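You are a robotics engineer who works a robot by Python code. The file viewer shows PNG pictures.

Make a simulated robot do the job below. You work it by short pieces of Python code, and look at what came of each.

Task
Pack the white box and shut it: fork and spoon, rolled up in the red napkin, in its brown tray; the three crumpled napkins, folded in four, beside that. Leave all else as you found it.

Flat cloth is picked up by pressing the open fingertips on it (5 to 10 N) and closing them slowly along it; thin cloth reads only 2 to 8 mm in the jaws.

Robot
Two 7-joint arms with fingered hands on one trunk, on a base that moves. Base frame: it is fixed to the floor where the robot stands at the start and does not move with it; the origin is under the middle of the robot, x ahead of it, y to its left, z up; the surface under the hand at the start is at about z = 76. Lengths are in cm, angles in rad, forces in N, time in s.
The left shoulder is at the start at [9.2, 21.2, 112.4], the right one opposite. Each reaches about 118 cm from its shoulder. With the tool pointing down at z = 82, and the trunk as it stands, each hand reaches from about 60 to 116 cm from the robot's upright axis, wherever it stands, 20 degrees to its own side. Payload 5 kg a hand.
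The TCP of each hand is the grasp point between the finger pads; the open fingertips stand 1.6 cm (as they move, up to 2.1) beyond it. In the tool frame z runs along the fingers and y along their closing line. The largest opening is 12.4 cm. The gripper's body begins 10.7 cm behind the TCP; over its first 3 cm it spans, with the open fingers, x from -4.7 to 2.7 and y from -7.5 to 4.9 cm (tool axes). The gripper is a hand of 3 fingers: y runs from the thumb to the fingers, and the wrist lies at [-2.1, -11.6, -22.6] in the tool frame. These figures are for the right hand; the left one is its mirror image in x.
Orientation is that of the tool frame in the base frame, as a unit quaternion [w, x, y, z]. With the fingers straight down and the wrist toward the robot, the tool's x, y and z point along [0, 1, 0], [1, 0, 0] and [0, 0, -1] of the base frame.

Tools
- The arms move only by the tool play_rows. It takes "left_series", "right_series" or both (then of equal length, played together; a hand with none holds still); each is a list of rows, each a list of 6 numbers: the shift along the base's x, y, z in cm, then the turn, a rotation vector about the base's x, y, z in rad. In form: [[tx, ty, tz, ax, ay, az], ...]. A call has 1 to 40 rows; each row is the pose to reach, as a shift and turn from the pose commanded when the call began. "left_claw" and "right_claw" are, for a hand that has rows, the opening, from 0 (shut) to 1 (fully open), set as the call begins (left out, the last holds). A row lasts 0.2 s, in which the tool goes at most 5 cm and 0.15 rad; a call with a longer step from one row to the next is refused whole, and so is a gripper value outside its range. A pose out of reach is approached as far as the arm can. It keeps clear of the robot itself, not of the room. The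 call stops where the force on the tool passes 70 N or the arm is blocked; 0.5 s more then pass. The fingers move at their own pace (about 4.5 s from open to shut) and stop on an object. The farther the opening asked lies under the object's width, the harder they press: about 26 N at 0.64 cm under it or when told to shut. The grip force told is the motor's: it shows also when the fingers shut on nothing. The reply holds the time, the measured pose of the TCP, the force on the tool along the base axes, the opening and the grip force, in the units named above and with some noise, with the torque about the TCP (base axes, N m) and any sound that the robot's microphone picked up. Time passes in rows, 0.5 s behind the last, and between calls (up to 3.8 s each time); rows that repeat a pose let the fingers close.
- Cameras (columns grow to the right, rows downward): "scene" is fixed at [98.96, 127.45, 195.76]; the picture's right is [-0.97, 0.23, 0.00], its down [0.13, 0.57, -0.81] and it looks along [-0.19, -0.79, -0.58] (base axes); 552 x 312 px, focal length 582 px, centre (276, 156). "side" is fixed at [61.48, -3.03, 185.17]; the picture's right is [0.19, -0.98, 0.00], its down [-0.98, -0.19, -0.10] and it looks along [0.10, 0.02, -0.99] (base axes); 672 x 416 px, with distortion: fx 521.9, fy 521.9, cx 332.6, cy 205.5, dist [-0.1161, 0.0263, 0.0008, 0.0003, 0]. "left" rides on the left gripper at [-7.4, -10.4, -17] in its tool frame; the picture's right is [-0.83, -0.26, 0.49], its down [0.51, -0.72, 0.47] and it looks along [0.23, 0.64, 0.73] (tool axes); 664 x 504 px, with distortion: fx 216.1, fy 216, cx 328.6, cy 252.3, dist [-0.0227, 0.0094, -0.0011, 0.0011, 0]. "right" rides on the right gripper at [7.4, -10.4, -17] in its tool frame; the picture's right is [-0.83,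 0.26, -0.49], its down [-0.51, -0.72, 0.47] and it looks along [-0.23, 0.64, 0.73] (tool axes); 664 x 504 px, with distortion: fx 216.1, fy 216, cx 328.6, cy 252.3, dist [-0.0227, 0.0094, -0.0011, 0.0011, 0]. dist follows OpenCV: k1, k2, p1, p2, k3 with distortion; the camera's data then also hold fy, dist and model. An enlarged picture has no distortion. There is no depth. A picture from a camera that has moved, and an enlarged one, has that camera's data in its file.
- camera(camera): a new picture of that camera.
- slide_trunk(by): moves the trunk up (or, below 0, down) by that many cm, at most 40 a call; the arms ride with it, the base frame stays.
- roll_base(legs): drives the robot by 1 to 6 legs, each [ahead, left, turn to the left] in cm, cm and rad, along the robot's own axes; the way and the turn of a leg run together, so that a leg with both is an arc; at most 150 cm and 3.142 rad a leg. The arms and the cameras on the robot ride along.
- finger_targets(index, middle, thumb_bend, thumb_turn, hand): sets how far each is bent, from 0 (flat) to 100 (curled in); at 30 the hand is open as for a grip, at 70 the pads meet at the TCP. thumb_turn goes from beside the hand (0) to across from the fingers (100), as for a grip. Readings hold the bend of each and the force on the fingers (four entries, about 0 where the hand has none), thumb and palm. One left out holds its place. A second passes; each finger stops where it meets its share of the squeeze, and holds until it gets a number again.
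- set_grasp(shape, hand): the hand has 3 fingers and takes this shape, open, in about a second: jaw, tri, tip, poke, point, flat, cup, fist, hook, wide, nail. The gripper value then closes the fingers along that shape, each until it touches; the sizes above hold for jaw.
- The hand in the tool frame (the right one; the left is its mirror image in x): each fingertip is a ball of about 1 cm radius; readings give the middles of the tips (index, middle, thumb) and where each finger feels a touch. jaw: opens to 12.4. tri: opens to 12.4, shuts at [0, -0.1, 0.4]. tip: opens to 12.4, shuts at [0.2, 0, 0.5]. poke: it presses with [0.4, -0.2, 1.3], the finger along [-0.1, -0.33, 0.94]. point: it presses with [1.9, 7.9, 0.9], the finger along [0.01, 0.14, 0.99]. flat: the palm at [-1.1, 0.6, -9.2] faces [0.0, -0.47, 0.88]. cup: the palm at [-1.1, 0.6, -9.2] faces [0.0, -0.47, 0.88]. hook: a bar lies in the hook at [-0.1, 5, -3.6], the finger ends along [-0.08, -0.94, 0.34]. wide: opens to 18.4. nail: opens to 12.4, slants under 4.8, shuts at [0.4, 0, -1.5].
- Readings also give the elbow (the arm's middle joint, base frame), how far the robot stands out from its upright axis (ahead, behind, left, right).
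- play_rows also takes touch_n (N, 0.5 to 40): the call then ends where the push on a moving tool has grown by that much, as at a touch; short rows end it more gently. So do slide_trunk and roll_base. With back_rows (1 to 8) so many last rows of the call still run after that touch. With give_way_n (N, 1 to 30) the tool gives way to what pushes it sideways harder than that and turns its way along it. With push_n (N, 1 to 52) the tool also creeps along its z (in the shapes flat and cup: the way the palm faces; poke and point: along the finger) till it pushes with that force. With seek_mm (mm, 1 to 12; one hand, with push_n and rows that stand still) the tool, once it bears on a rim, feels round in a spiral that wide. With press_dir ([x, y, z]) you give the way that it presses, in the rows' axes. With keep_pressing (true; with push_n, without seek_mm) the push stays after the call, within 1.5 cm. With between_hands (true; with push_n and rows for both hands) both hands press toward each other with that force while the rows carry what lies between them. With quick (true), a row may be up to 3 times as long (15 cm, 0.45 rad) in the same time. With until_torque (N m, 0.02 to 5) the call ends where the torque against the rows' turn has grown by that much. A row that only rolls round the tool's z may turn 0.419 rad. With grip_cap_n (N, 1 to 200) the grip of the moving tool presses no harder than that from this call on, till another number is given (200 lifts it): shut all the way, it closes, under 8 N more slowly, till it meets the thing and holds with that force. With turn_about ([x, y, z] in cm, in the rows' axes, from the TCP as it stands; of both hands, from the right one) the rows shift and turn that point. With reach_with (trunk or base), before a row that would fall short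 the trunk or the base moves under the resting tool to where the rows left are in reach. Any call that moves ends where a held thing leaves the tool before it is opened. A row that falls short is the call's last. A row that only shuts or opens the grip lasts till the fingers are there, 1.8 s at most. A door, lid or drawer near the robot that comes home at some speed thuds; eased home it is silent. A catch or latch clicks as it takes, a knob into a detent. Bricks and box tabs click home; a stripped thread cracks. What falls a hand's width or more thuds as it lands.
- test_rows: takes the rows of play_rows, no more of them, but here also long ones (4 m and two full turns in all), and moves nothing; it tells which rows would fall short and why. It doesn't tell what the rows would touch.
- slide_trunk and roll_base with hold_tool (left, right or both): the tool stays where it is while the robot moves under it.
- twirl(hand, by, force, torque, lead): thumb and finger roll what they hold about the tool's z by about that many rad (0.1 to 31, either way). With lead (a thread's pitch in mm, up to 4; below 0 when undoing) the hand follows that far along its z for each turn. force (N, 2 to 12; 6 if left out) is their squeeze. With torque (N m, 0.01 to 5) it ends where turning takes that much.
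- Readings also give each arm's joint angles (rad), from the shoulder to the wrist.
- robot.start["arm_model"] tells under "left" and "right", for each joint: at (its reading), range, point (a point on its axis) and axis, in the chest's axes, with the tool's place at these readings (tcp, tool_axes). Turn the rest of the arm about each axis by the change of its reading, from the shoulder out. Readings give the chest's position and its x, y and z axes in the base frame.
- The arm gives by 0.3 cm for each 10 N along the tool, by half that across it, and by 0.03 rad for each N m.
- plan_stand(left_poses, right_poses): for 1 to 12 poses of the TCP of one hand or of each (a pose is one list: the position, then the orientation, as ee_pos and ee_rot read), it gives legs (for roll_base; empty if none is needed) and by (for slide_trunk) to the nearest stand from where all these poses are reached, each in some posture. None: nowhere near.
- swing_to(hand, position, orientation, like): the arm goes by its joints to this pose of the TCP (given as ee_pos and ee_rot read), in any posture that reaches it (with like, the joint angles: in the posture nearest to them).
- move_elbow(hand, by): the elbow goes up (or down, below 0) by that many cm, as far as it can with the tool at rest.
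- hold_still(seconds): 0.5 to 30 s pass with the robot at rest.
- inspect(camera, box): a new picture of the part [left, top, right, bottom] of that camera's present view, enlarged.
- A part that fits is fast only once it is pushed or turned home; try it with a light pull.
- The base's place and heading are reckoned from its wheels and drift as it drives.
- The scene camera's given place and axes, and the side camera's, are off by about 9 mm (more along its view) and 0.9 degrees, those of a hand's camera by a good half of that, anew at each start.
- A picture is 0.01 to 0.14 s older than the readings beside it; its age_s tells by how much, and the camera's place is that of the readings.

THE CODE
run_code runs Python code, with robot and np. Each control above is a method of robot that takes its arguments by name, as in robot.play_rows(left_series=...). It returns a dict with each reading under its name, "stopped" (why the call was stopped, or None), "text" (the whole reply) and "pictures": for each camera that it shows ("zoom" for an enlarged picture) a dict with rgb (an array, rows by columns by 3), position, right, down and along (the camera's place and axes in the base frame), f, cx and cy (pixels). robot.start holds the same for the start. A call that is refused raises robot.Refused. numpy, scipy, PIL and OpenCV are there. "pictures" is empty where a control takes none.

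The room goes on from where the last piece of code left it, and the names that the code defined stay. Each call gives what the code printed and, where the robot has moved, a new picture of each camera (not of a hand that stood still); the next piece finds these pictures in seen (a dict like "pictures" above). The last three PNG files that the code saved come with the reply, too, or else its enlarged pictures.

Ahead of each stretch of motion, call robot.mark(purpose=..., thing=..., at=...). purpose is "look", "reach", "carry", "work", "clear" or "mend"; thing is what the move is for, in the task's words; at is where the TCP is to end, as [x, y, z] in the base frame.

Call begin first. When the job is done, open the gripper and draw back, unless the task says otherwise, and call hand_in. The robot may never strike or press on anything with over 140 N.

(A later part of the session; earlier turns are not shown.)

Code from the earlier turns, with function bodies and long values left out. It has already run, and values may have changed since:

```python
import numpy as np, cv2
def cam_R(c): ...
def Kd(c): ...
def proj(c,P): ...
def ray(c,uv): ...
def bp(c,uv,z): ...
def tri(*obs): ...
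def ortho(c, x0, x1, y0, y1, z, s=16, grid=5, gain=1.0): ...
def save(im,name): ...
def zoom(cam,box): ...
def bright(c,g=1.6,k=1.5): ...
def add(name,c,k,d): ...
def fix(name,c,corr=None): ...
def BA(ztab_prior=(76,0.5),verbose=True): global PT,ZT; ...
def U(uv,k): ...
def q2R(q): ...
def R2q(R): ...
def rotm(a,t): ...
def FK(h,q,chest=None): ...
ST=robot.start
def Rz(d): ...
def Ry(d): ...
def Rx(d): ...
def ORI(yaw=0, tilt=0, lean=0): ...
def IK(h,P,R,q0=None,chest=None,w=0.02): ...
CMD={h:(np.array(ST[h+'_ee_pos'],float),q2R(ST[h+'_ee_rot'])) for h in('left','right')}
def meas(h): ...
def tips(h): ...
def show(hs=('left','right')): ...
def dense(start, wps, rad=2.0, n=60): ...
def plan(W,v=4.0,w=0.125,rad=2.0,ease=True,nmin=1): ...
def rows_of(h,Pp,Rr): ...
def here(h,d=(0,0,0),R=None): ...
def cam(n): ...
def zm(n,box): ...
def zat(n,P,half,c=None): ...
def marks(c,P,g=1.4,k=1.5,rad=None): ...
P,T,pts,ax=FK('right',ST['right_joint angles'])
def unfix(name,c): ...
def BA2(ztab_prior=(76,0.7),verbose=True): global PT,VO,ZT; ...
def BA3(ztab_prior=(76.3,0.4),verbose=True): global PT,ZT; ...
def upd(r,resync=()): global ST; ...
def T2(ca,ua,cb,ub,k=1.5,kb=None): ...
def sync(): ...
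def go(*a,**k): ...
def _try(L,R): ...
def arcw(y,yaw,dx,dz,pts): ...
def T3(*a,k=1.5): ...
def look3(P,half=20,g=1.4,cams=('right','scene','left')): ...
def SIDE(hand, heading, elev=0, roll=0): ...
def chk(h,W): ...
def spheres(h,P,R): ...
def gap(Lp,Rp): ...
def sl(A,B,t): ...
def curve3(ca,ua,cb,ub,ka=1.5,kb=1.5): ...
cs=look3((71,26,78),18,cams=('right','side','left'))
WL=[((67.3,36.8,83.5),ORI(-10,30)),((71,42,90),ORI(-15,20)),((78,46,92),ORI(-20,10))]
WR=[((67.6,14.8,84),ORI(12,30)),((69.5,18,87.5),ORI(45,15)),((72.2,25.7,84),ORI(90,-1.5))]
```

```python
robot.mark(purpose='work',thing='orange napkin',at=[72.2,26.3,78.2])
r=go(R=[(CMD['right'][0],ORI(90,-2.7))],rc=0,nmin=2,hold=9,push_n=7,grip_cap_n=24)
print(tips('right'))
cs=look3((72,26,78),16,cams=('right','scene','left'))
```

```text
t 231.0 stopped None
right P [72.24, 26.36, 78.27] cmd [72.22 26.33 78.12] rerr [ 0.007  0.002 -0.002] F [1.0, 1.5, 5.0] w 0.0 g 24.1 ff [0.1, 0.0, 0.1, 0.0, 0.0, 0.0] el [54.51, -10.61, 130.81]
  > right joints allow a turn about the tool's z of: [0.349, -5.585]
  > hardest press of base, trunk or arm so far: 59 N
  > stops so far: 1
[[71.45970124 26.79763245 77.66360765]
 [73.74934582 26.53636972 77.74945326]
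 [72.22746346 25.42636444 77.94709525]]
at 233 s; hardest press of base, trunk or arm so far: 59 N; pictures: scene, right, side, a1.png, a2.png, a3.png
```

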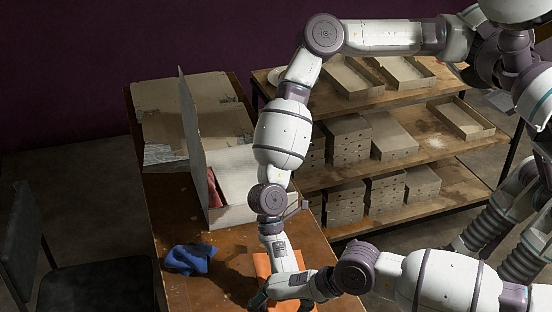

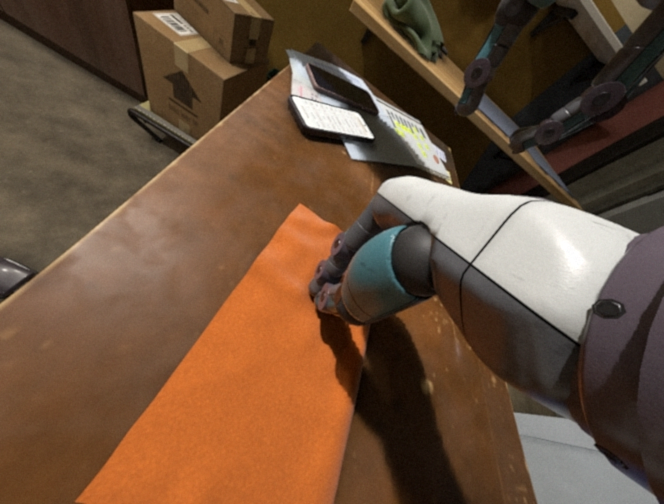

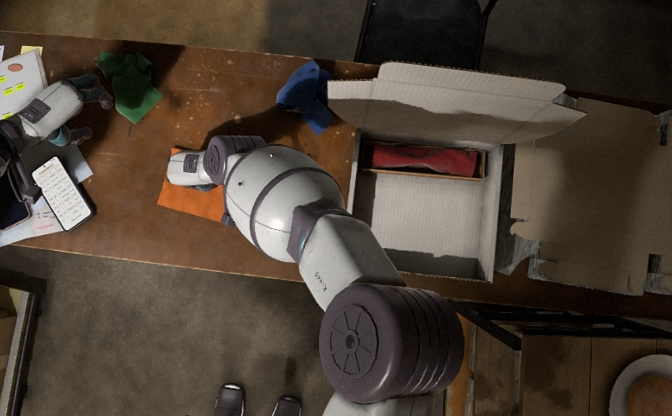

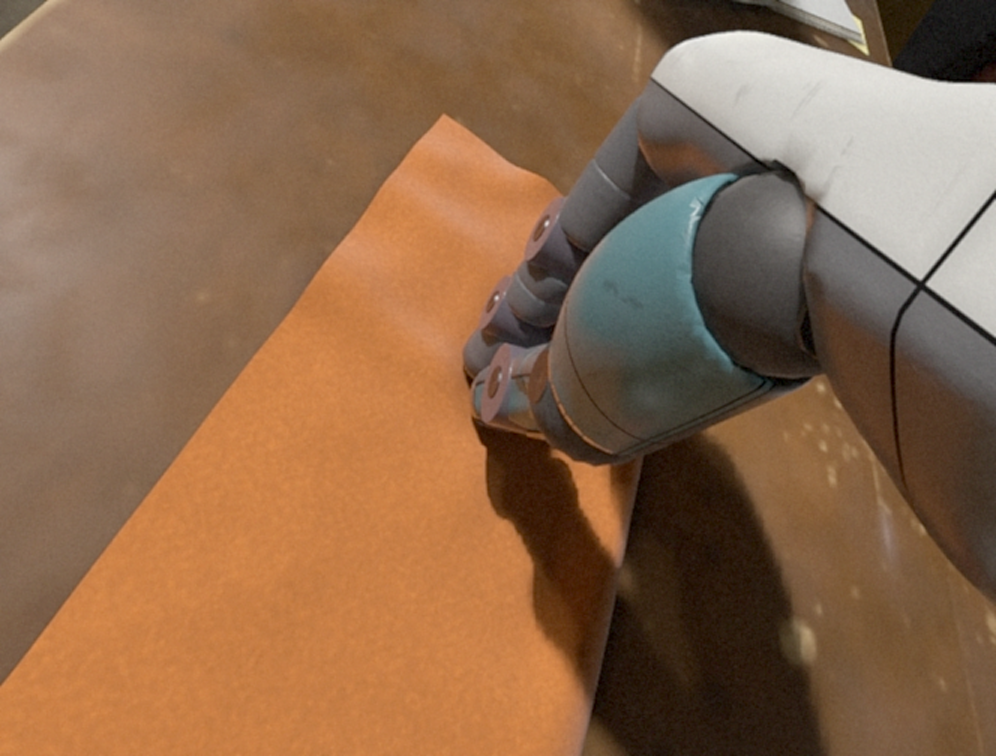

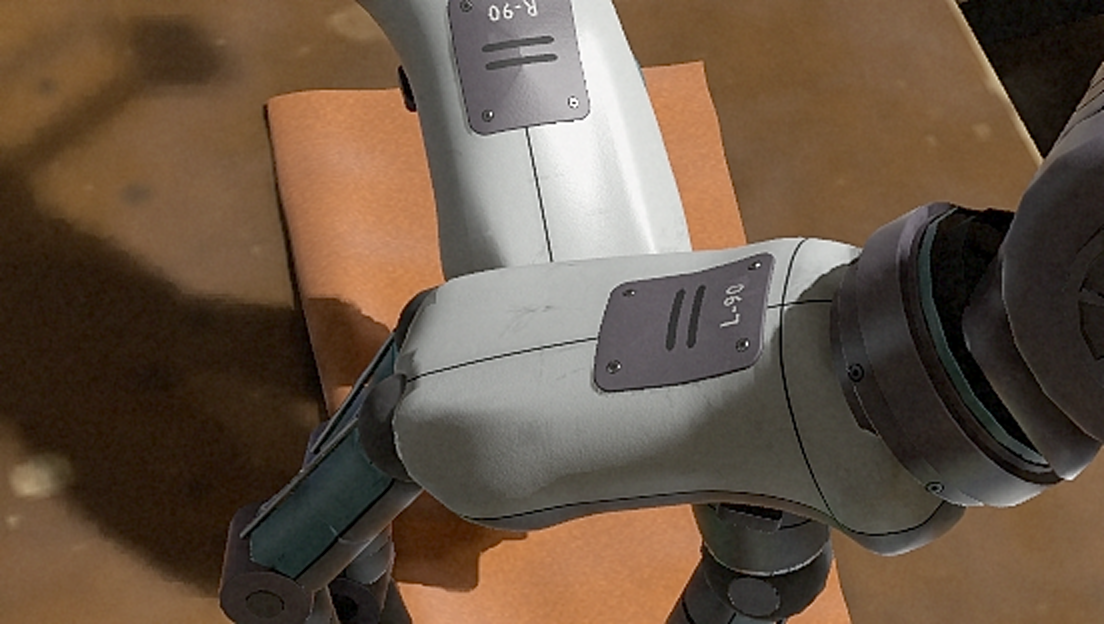

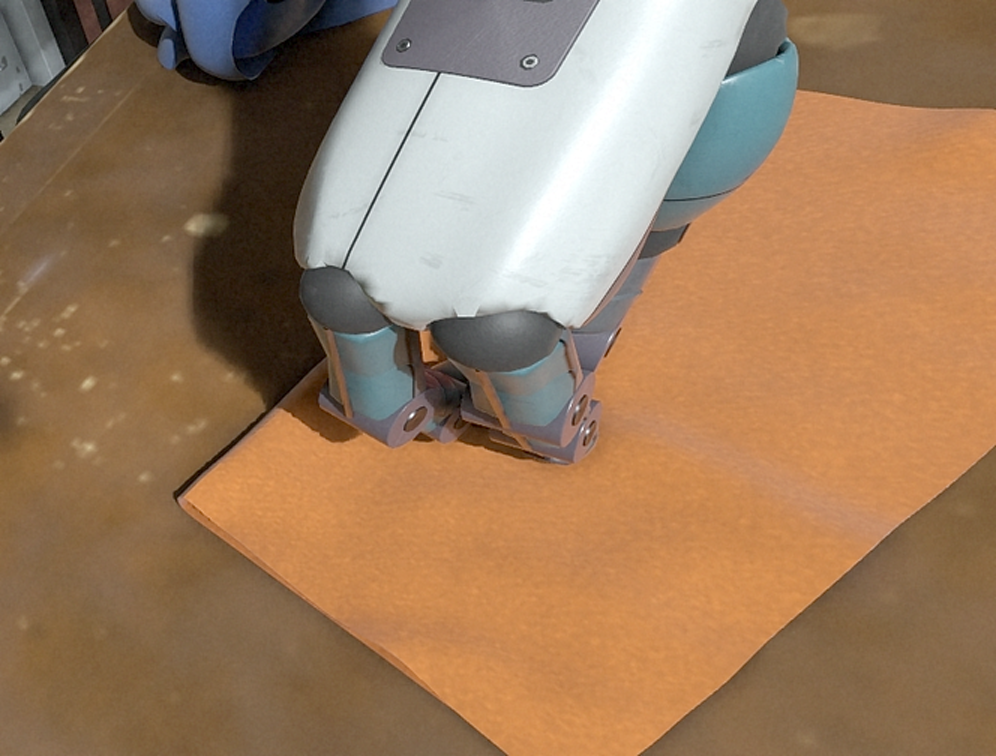

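```python
print([k for k in ST.keys() if k.startswith('right')]);print(ST['right_contact_torque'] if 'right_contact_torque' in ST else None)
save(ortho(cam('right'),62,86,6,42,76.7,s=24,gain=1.3),'b1.png')
save(ortho(cs[1],62,86,6,42,76.5,s=24,gain=1.3),'b2.png')
save(ortho(cam('left'),62,86,6,42,76.3,s=24,gain=1.3),'b3.png')
```

```text
['right_ee_pos', 'right_ee_rot', 'right_contact_force', 'right_wrist_torque', 'right_width', 'right_grip_force', 'right_shape', 'right_bend', 'right_finger forces', 'right_fingertips', 'right_joint angles', 'right_elbow', "right joints allow a turn about the tool's z of", 'right_mean force']
None
at 235 s; hardest press of base, trunk or arm so far: 59 N; pictures: b1.png, b2.png, b3.png
```

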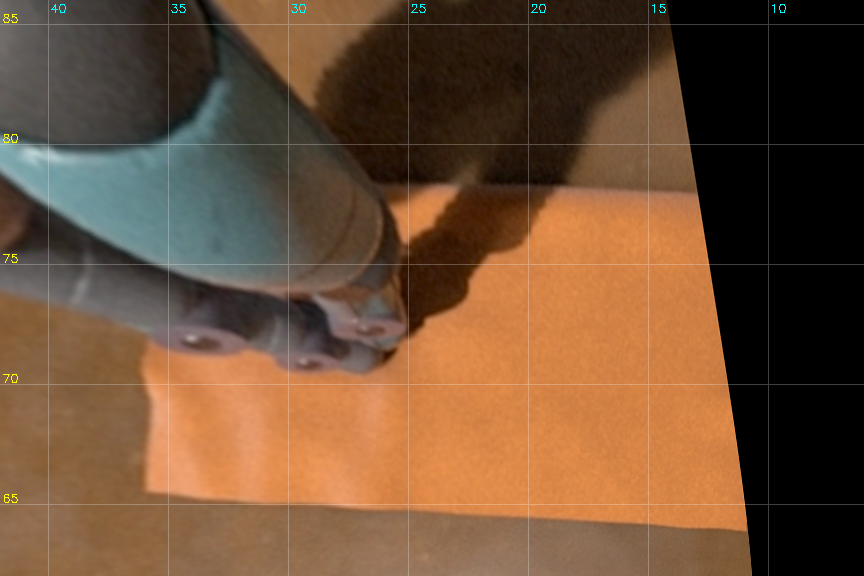

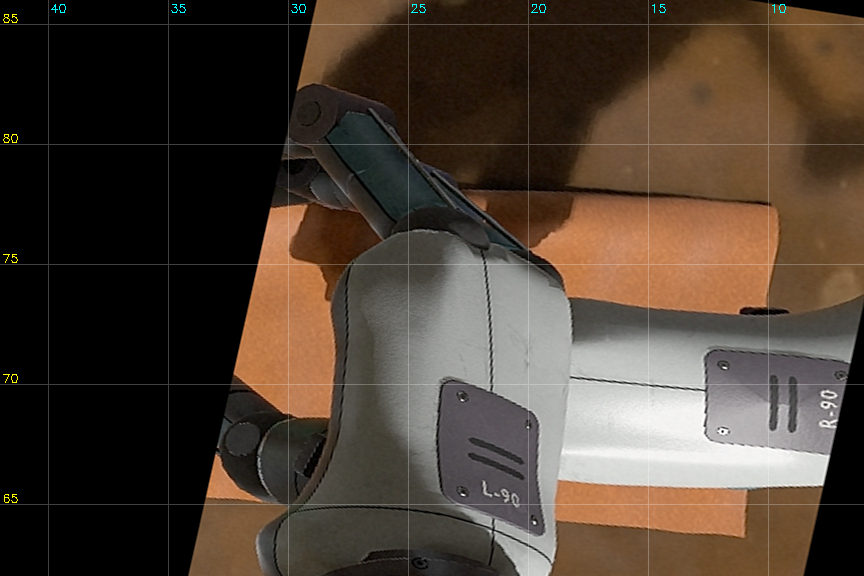

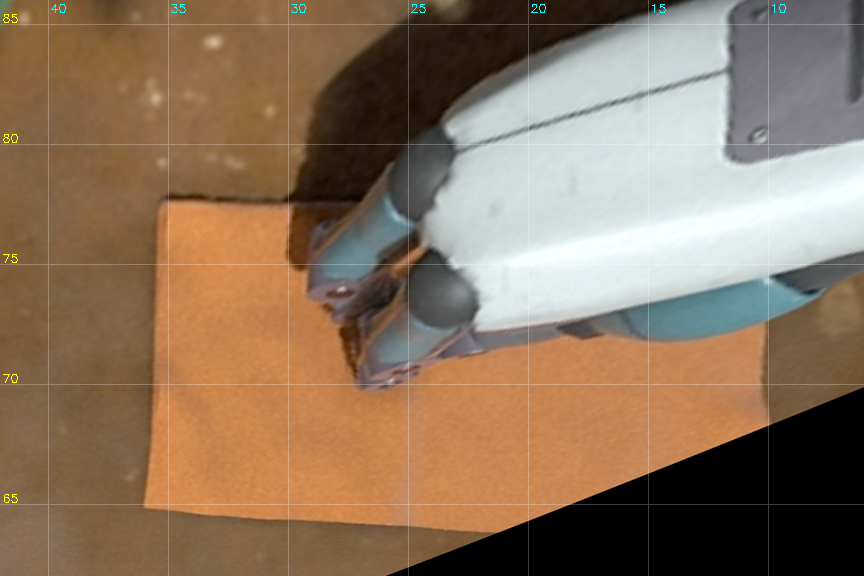

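```python
print('torque pressed',ST['right_wrist_torque'])
robot.mark(purpose='mend',thing='orange napkin',at=[71.7,23,78.2])
r=go(R=[here('right',(0,0,1.3))],nmin=2,quiet=True)
r=go(R=[((71.7,23.0,79.6),ORI(86.5,1.2)),((71.7,23.0,78.75),None)],rc=5.5,nmin=9,rad=0.4,quiet=True)
T0=np.array(ST['right_wrist_torque']);F0=np.array(ST['right_contact_force']);print('free',T0,F0,ST['right_width'])
r=go(R=[here('right')],nmin=5,push_n=8)
T=np.array(ST['right_wrist_torque'])-T0;F=np.array(ST['right_mean force'])-F0;print(T,F,'cop y',100*(T[0]-0.015*F[1])/F[2],'cop x',-100*(T[1]+0.015*F[0])/F[2])
print(tips('right'))
```

```text
torque pressed [0.02, 0.09, 0.01]
free [-0.01  0.09  0.03] [ 0.3  0.3 -0.7] 5.44
t 240.3 stopped None
right P [71.75, 23.07, 78.18] cmd [71.76 23.08 77.95] rerr [-0.008 -0.002 -0.002] F [-0.6, -0.4, 7.6] w 5.63 g 0.2 ff [0.0, 0.0, 0.0, 0.0, 0.5, 0.1] el [53.9, -17.71, 128.21]
  > right joints allow a turn about the tool's z of: [0.349, -6.109]
  > hardest press of base, trunk or arm so far: 59 N
  > stops so far: 1
Traceback (most recent call last):
  File "code106", line 7, in <module>
    T=np.array(ST['right_wrist_torque'])-T0;F=np.array(ST['right_mean force'])-F0;print(T,F,'cop y',100*(T[0]-0.015*F[1])/F[2],'cop x',-100*(T[1]+0.015*F[0])/F[2])
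                                                       ~~^^^^^^^^^^^^^^^^^^^^
KeyError: 'right_mean force'
at 240 s; hardest press of base, trunk or arm so far: 59 N; pictures: scene, right, side
```

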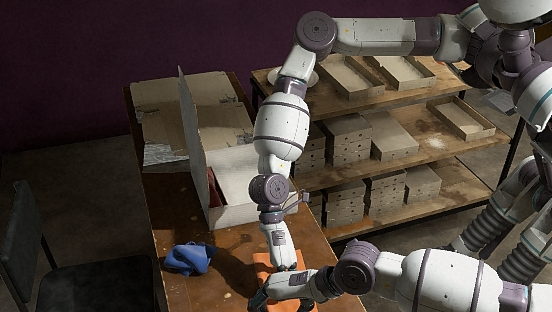

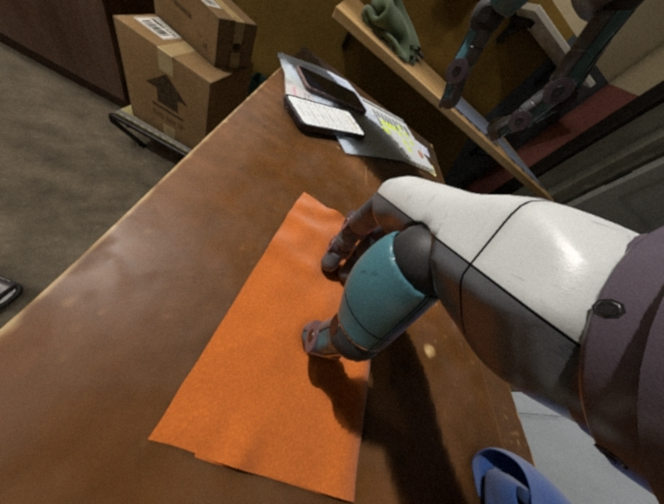

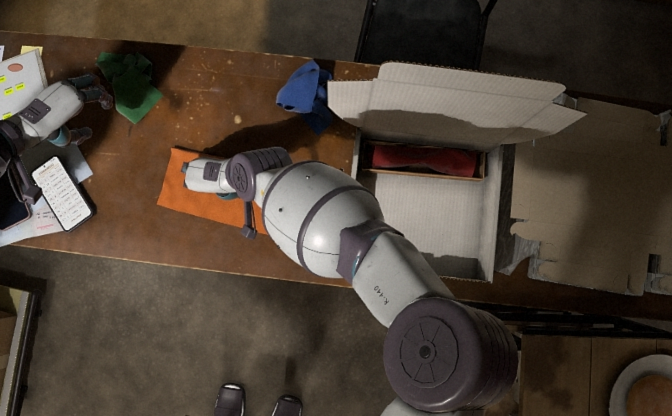

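```python
def cop(h,T0,F0):
    T=np.array(ST[h+'_wrist_torque'])-T0;F=np.array(ST[h+'_contact_force'])-F0
    print('T',T.round(2),'F',F.round(1),'cop x,y',round(-100*(T[1]+0.015*F[0])/F[2],1),round(100*(T[0]-0.015*F[1])/F[2],1))
cop('right',T0,F0);print(tips('right'))
```

```text
T [-0.24 -0.01 -0.05] F [-0.9 -0.7  8.3] cop x,y 0.3 -2.8
[[71.20156633 26.81434765 77.79844896]
 [73.48413548 26.62282358 77.77205543]
 [71.43569457 19.12492149 77.78799538]]
at 240 s; hardest press of base, trunk or arm so far: 59 N; pictures: none, as the robot has not moved
```

```python
r=go(R=[(CMD['right'][0],ORI(86.5,0.15))],nmin=2,push_n=8,quiet=True);cop('right',T0,F0)
T=np.array(ST['right_wrist_torque'])-T0
if abs(T[0])<0.15:
    robot.mark(purpose='work',thing='orange napkin',at=[71.7,23,78.2])
    r=go(R=[here('right')],rc=0,nmin=11,push_n=8,grip_cap_n=24)
print(tips('right'))
cs=look3((72,23,78),16,cams=('right','scene','left'))
```

```text
T [ 0.19 -0.04  0.  ] F [-1.2 -0.4  7.5] cop x,y 0.8 2.6
[[71.23852655 26.91189454 77.65767747]
 [73.57872626 26.68611899 77.7055388 ]
 [71.57656161 19.32459073 77.91681684]]
at 241 s; hardest press of base, trunk or arm so far: 59 N; pictures: scene, side, a1.png, a2.png, a3.png
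```

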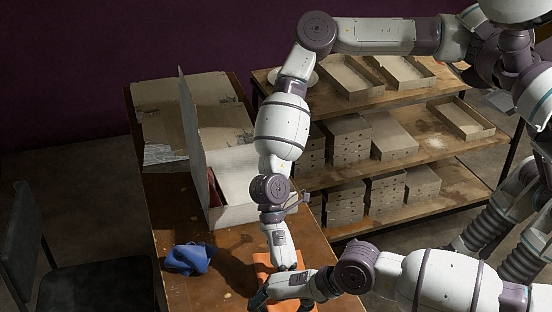

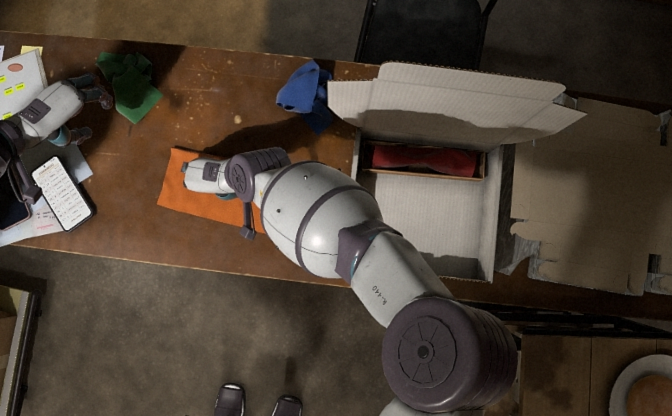

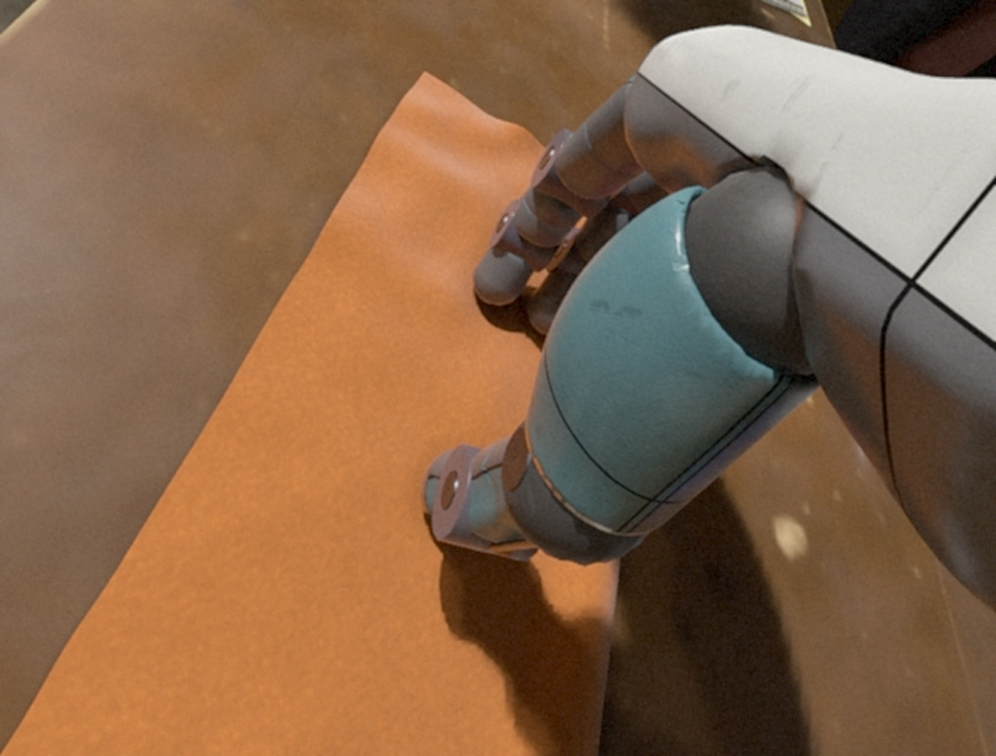

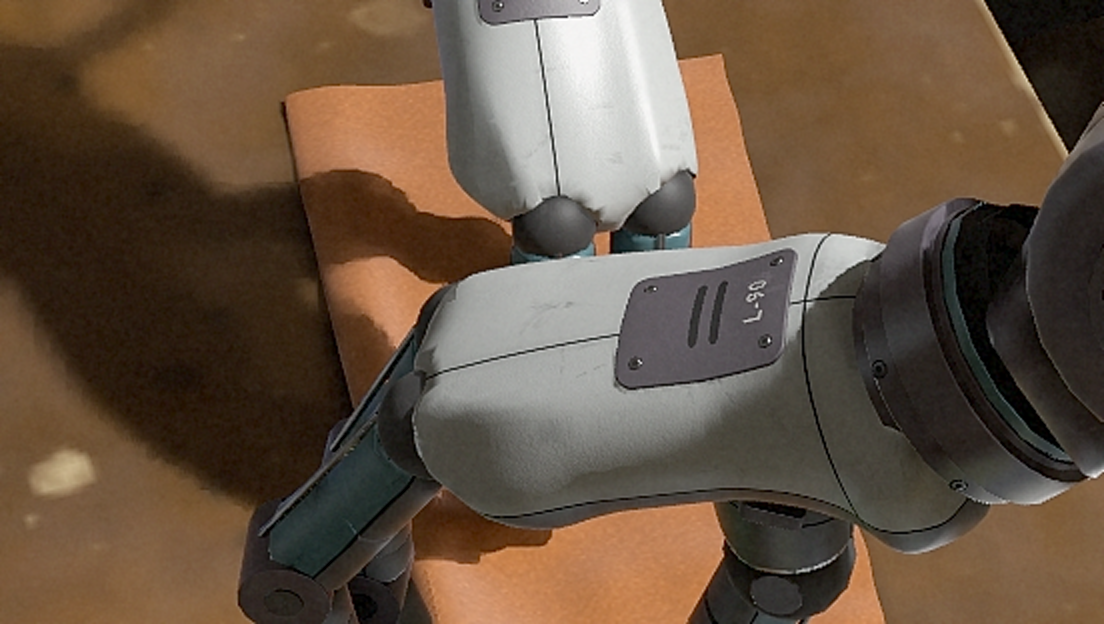

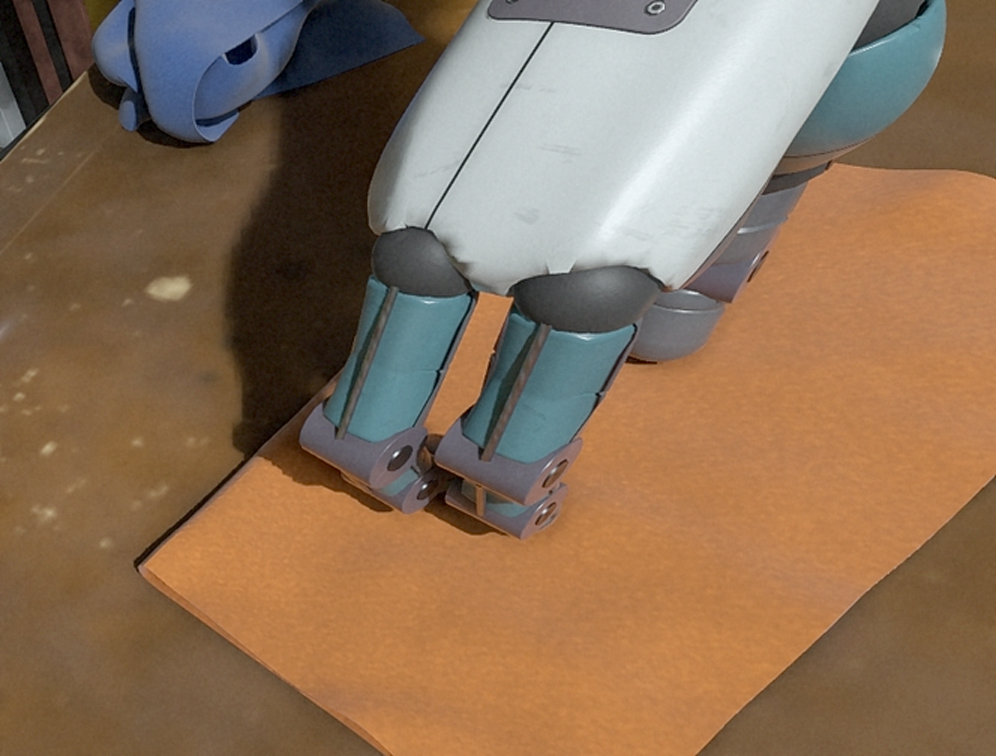

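```python
robot.mark(purpose='work',thing='orange napkin',at=[71.7,23,78.2])
r=go(R=[(CMD['right'][0],ORI(86.5,0.75))],rc=0,nmin=1,hold=10,push_n=9,grip_cap_n=24)
print(tips('right'))
cs=look3((72,23,78),16,cams=('right','scene','left'))
```

```text
t 243.9 stopped None
right P [71.79, 22.96, 78.29] cmd [71.81 23.   77.98] rerr [-0.009 -0.007 -0.001] F [-1.0, -2.9, 10.2] w 0.0 g 24.4 ff [0.0, 0.0, 0.0, 0.0, 7.6, 0.0] el [53.92, -17.61, 128.51]
  > right joints allow a turn about the tool's z of: [0.349, -6.109]
  > hardest press of base, trunk or arm so far: 59 N
  > stops so far: 1
[[70.933729   23.31557125 77.86436042]
 [73.4079935  23.13227694 77.7637703 ]
 [71.73092614 21.30252725 77.80328204]]
at 244 s; hardest press of base, trunk or arm so far: 59 N; pictures: scene, right, side, a1.png, a2.png, a3.png
```

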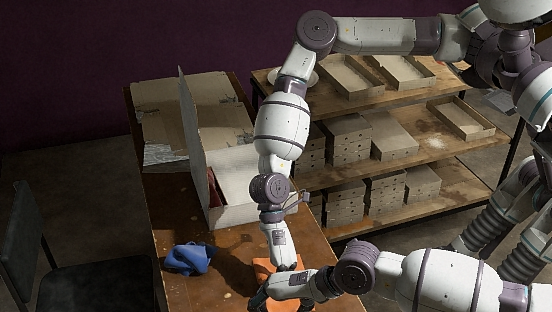

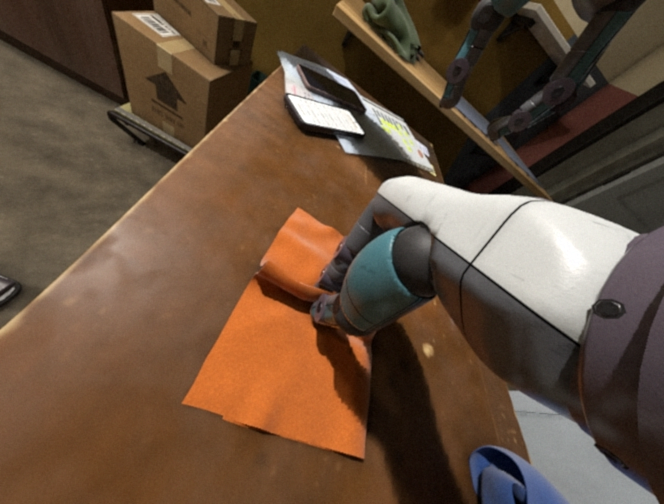

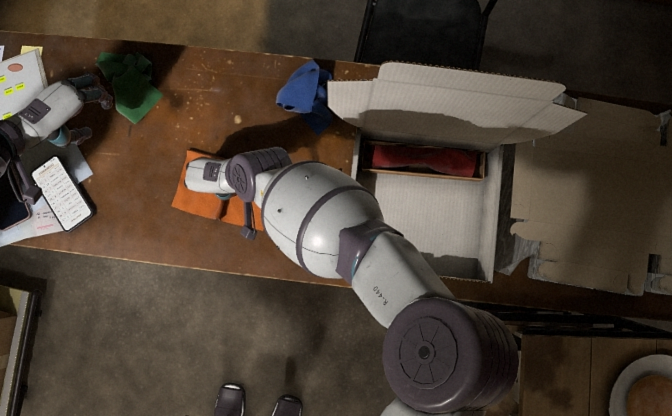

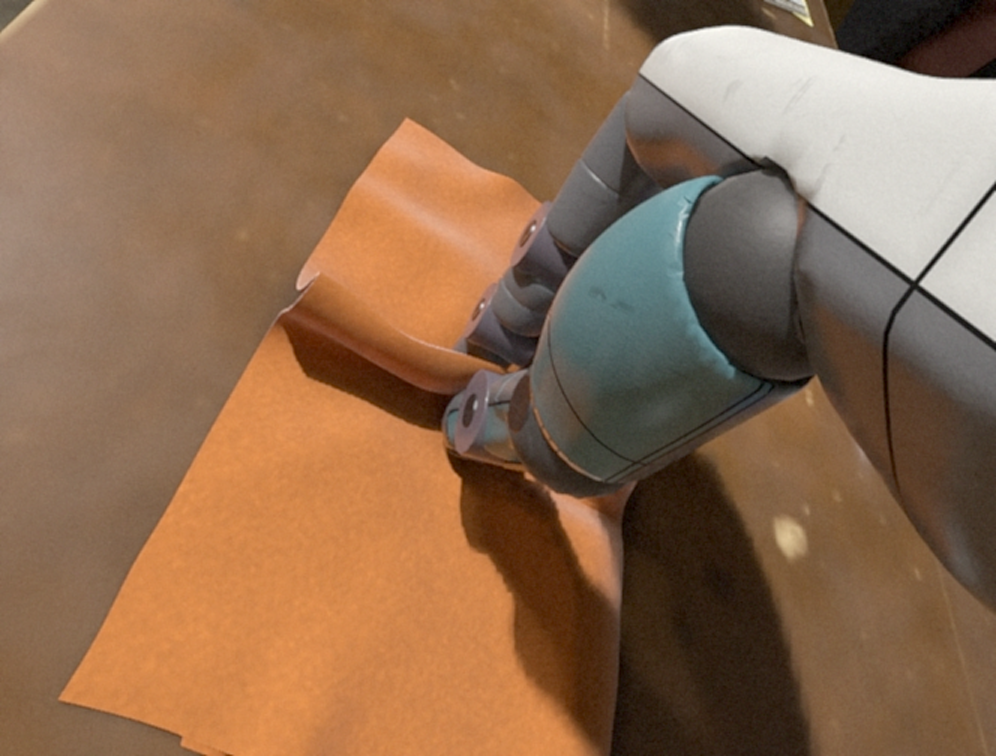

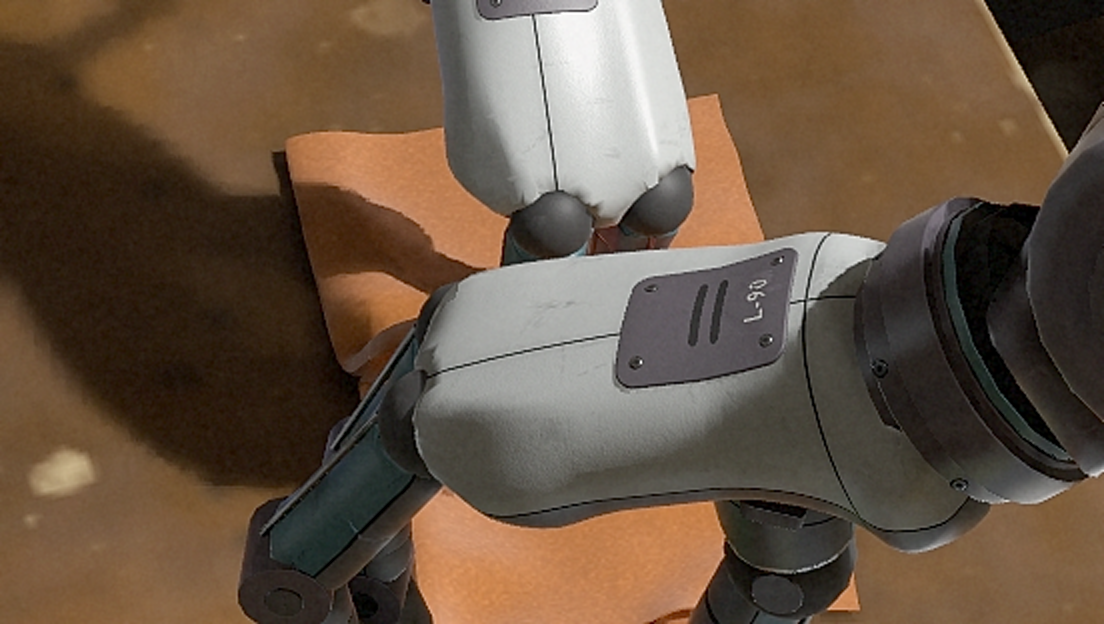

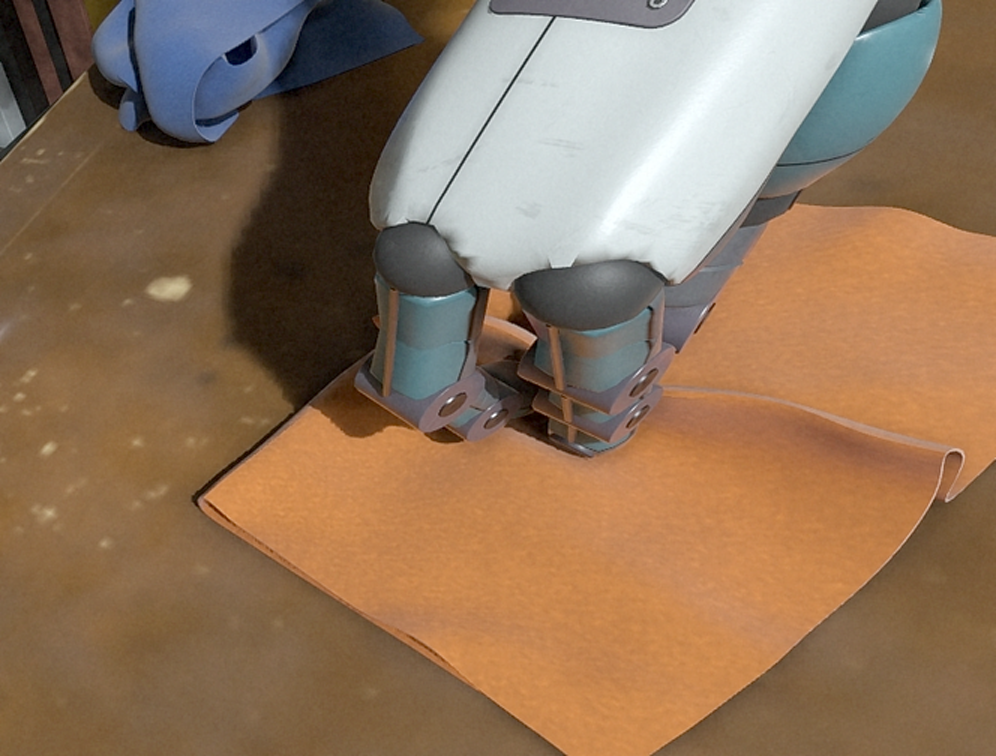

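```python
robot.mark(purpose='carry',thing='orange napkin',at=[71,-19,80])
Rc=ORI(86.5,0)
r=go(R=[((71.8,23,86),Rc),((71.8,22,93),Rc),((71.5,17,98),ORI(88,0))],v=2.0,rad=3)
cs=look3((71.5,17,92),13,cams=('right','scene','left'))
```

```text
t 247.1 stopped None
right P [71.41, 17.07, 97.85] cmd [71.5 17.  98. ] rerr [-0.002  0.     0.005] F [0.4, 0.6, -0.6] w 0.0 g 23.8 ff [0.0, 0.0, 0.0, 0.0, 0.1, 0.0] el [49.2, -24.9, 142.11]
  > right joints allow a turn about the tool's z of: [0.349, -5.585]
  > hardest press of base, trunk or arm so far: 59 N
  > stops so far: 1
at 249 s; hardest press of base, trunk or arm so far: 59 N; pictures: scene, right, side, a1.png, a2.png, a3.png
```

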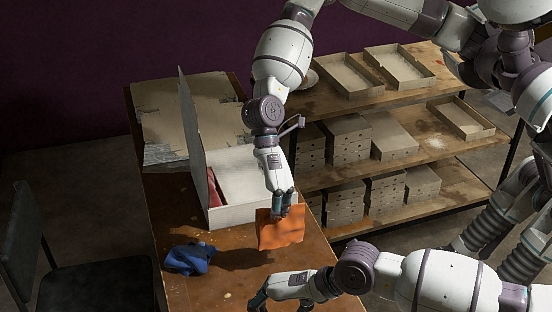

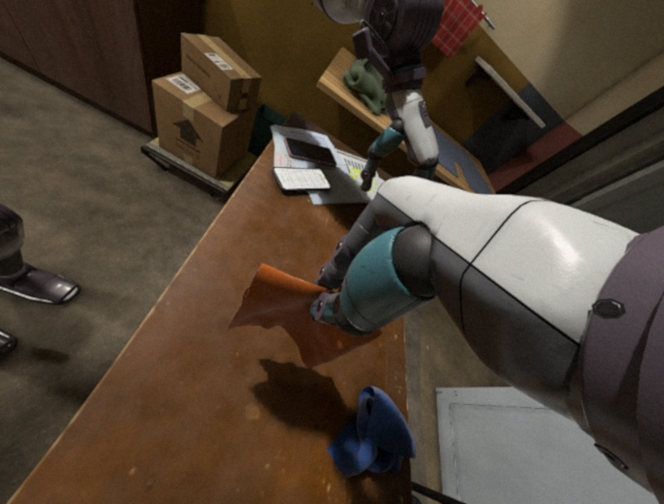

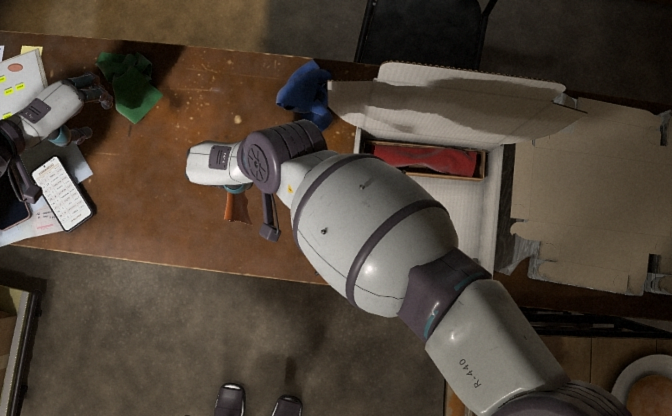

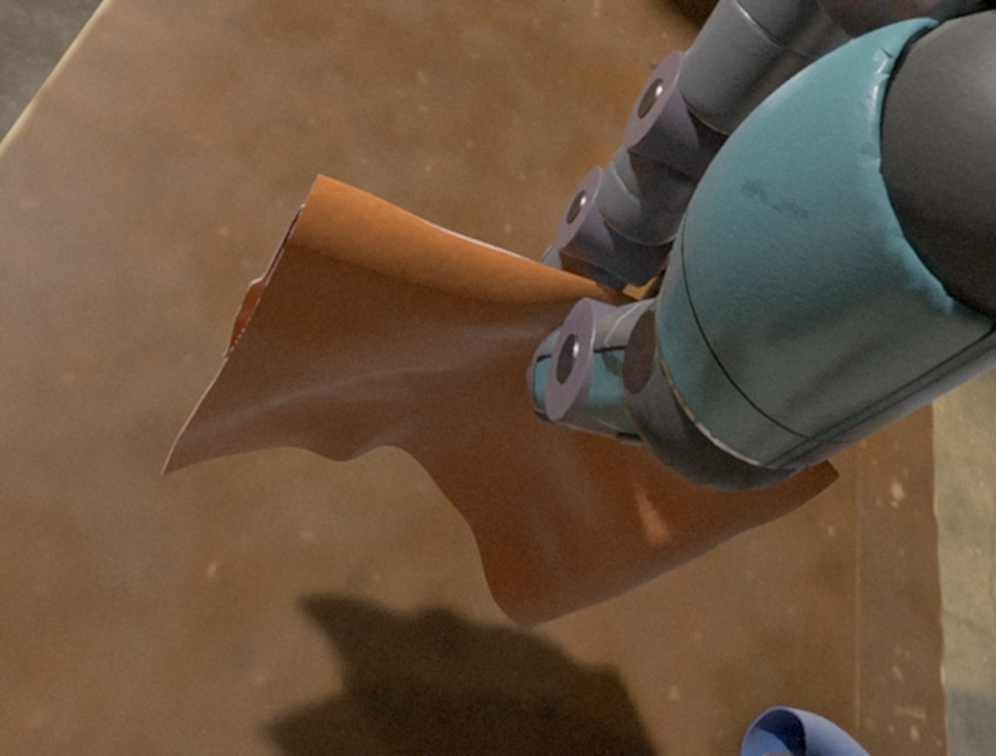

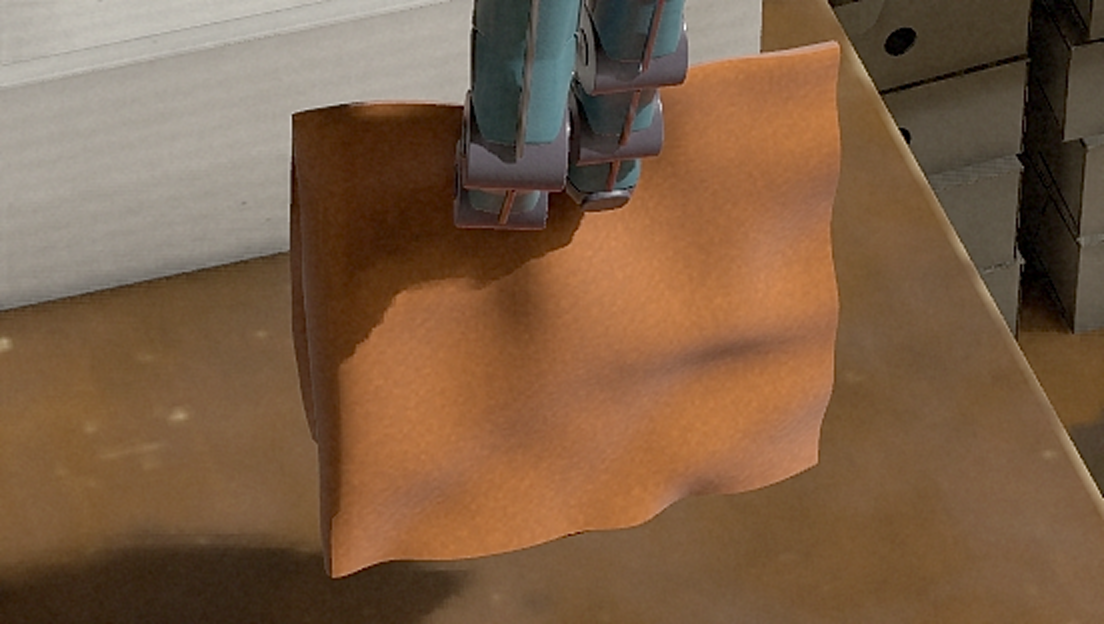

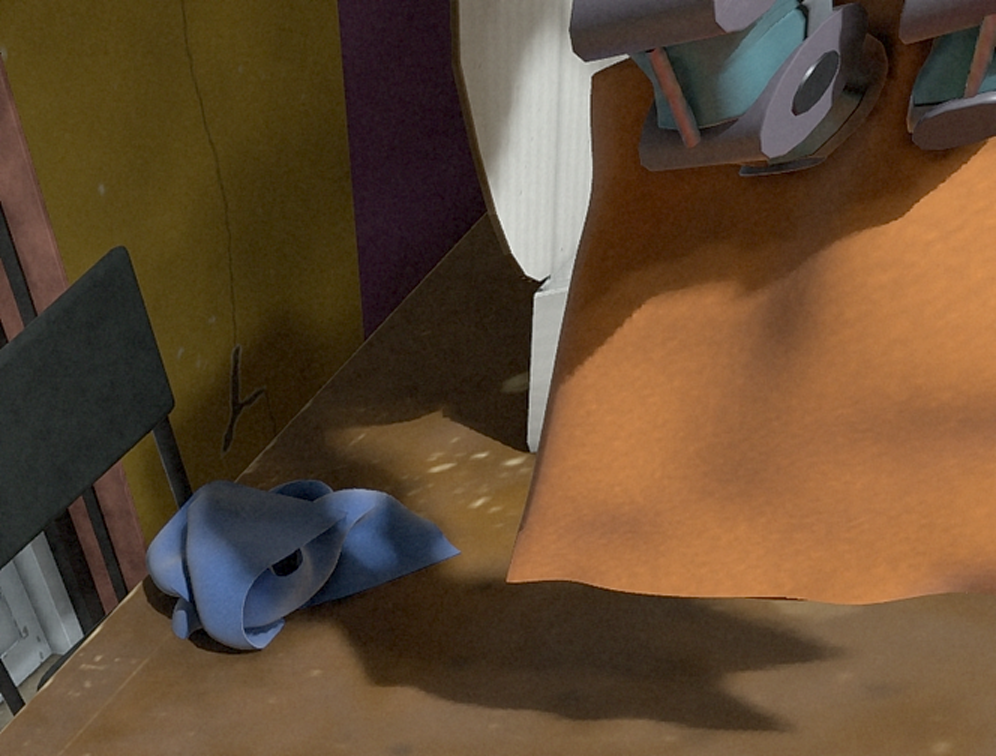

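```python
cr,csc,cl=cs
print('L flap far corner',tri((cl,U((507,582),1.5)),(csc,U((332,577),2))))
print('R flap far corner',tri((cr,U((525,622),1.5)),(csc,U((316,442),2))))
print('ridge near',tri((cr,U((319,175),1.5)),(csc,U((838,42),2))))
print('ridge far',tri((cr,U((836,466),1.5)),(csc,U((293,114),2))))
print('R near corner',bp(cr,U((163,474),1.5),87.5),'L near', bp(csc,U((818,462),2),87.5))
for P,R in [((71,-26,89),ORI(95,0)),((71,-23,84),ORI(95,-15)),((71,-20,80),ORI(95,-30)),((71,-20,80),ORI(95,-45))]: chk('right',[(P,R)])
```

```text
L flap far corner (array([77.02, 17.6 , 85.15]), [array([ 1.4, -2.1]), array([0.1, 2.1])])
R flap far corner (array([76.61, 13.2 , 85.6 ]), [array([-1.6, -1.7]), array([-1.9, -0.9])])
ridge near (array([64.62, 16.12, 98.52]), [array([-0.5, -0.5]), array([-0.3, -0. ])])
ridge far (array([77.46, 15.74, 98.38]), [array([-0.1, -0.1]), array([-0. , -0.1])])
R near corner [[65.17494789 12.70758238 87.5       ]] L near [[65.31381865 18.50846264 87.5       ]]
right [ 71 -26  89] [ 2.31  0.95 -2.36  1.43 -0.54  1.03  1.43] 0.0 [[36.0, -47.0, 132.0], [74.0, -37.0, 112.0]]
right [ 71 -23  84] [ 2.33  0.82 -2.47  1.53 -0.79  0.84  1.69] 0.0 [[40.0, -43.0, 134.0], [74.0, -28.0, 109.0]]
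right [ 71 -20  80] [ 2.33  0.63 -2.57  1.58 -1.07  0.73  2.04] 0.0 [[46.0, -36.0, 135.0], [73.0, -19.0, 105.0]]
right [ 71 -20  80] [ 2.29  0.55 -2.52  1.6  -1.4   0.88  2.38] 0.0 [[48.0, -33.0, 135.0], [72.0, -12.0, 104.0]]
at 249 s; hardest press of base, trunk or arm so far: 59 N; pictures: none, as the robot has not moved
```

```python
Rb=ORI(94.8,0)
W=[((71.8,6,102),ORI(90,0)),((73,-17,102),Rb),((73.7,-26,100),Rb),((73.8,-27,94.5),Rb),((74,-30.2,90.6),Rb)]
r=go(R=W,v=3.0,rad=3,test=True)
if 'every row is in reach' in (r if isinstance(r,str) else r['text']):
    r=go(R=W,v=2.6,rad=3)
cs=look3((73,-28,82),13,cams=('right','scene','side'))
```

```text
19 rows: every row is in reach
right fingertips at the last pose, as now bent (base frame): [[73.2, -29.9, 90.1], [75.7, -29.8, 90.1], [74.2, -31.8, 90.2]]
Traceback (most recent call last):
  File "code112", line 4, in <module>
    if 'every row is in reach' in (r if isinstance(r,str) else r['text']):
                                                               ~^^^^^^^^
TypeError: 'NoneType' object is not subscriptable
at 249 s; hardest press of base, trunk or arm so far: 59 N; pictures: scene, side
```

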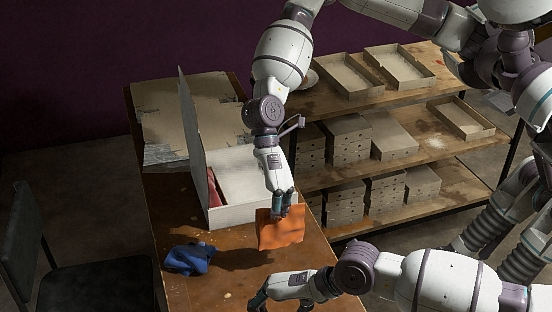

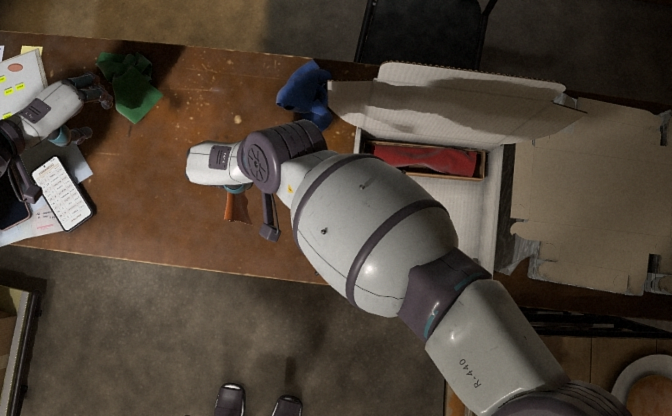

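```python
r=go(R=W,v=2.6,rad=3)
cs=look3((73,-28,82),13,cams=('right','scene','side'))
```

```text
t 253.6 stopped None
right P [74.0, -30.2, 90.6] cmd [ 74.  -30.2  90.6] rerr [ 0.004 -0.006 -0.004] F [-0.1, 0.7, -0.5] w 0.0 g 24.2 ff [0.1, 0.0, 0.0, 0.0, 0.1, 0.0] el [35.91, -47.39, 128.81]
  > right joints allow a turn about the tool's z of: [1.047, -4.887]
  > hardest press of base, trunk or arm so far: 59 N
  > stops so far: 1
at 254 s; hardest press of base, trunk or arm so far: 59 N; pictures: scene, right, side, a1.png, a2.png, a3.png
```

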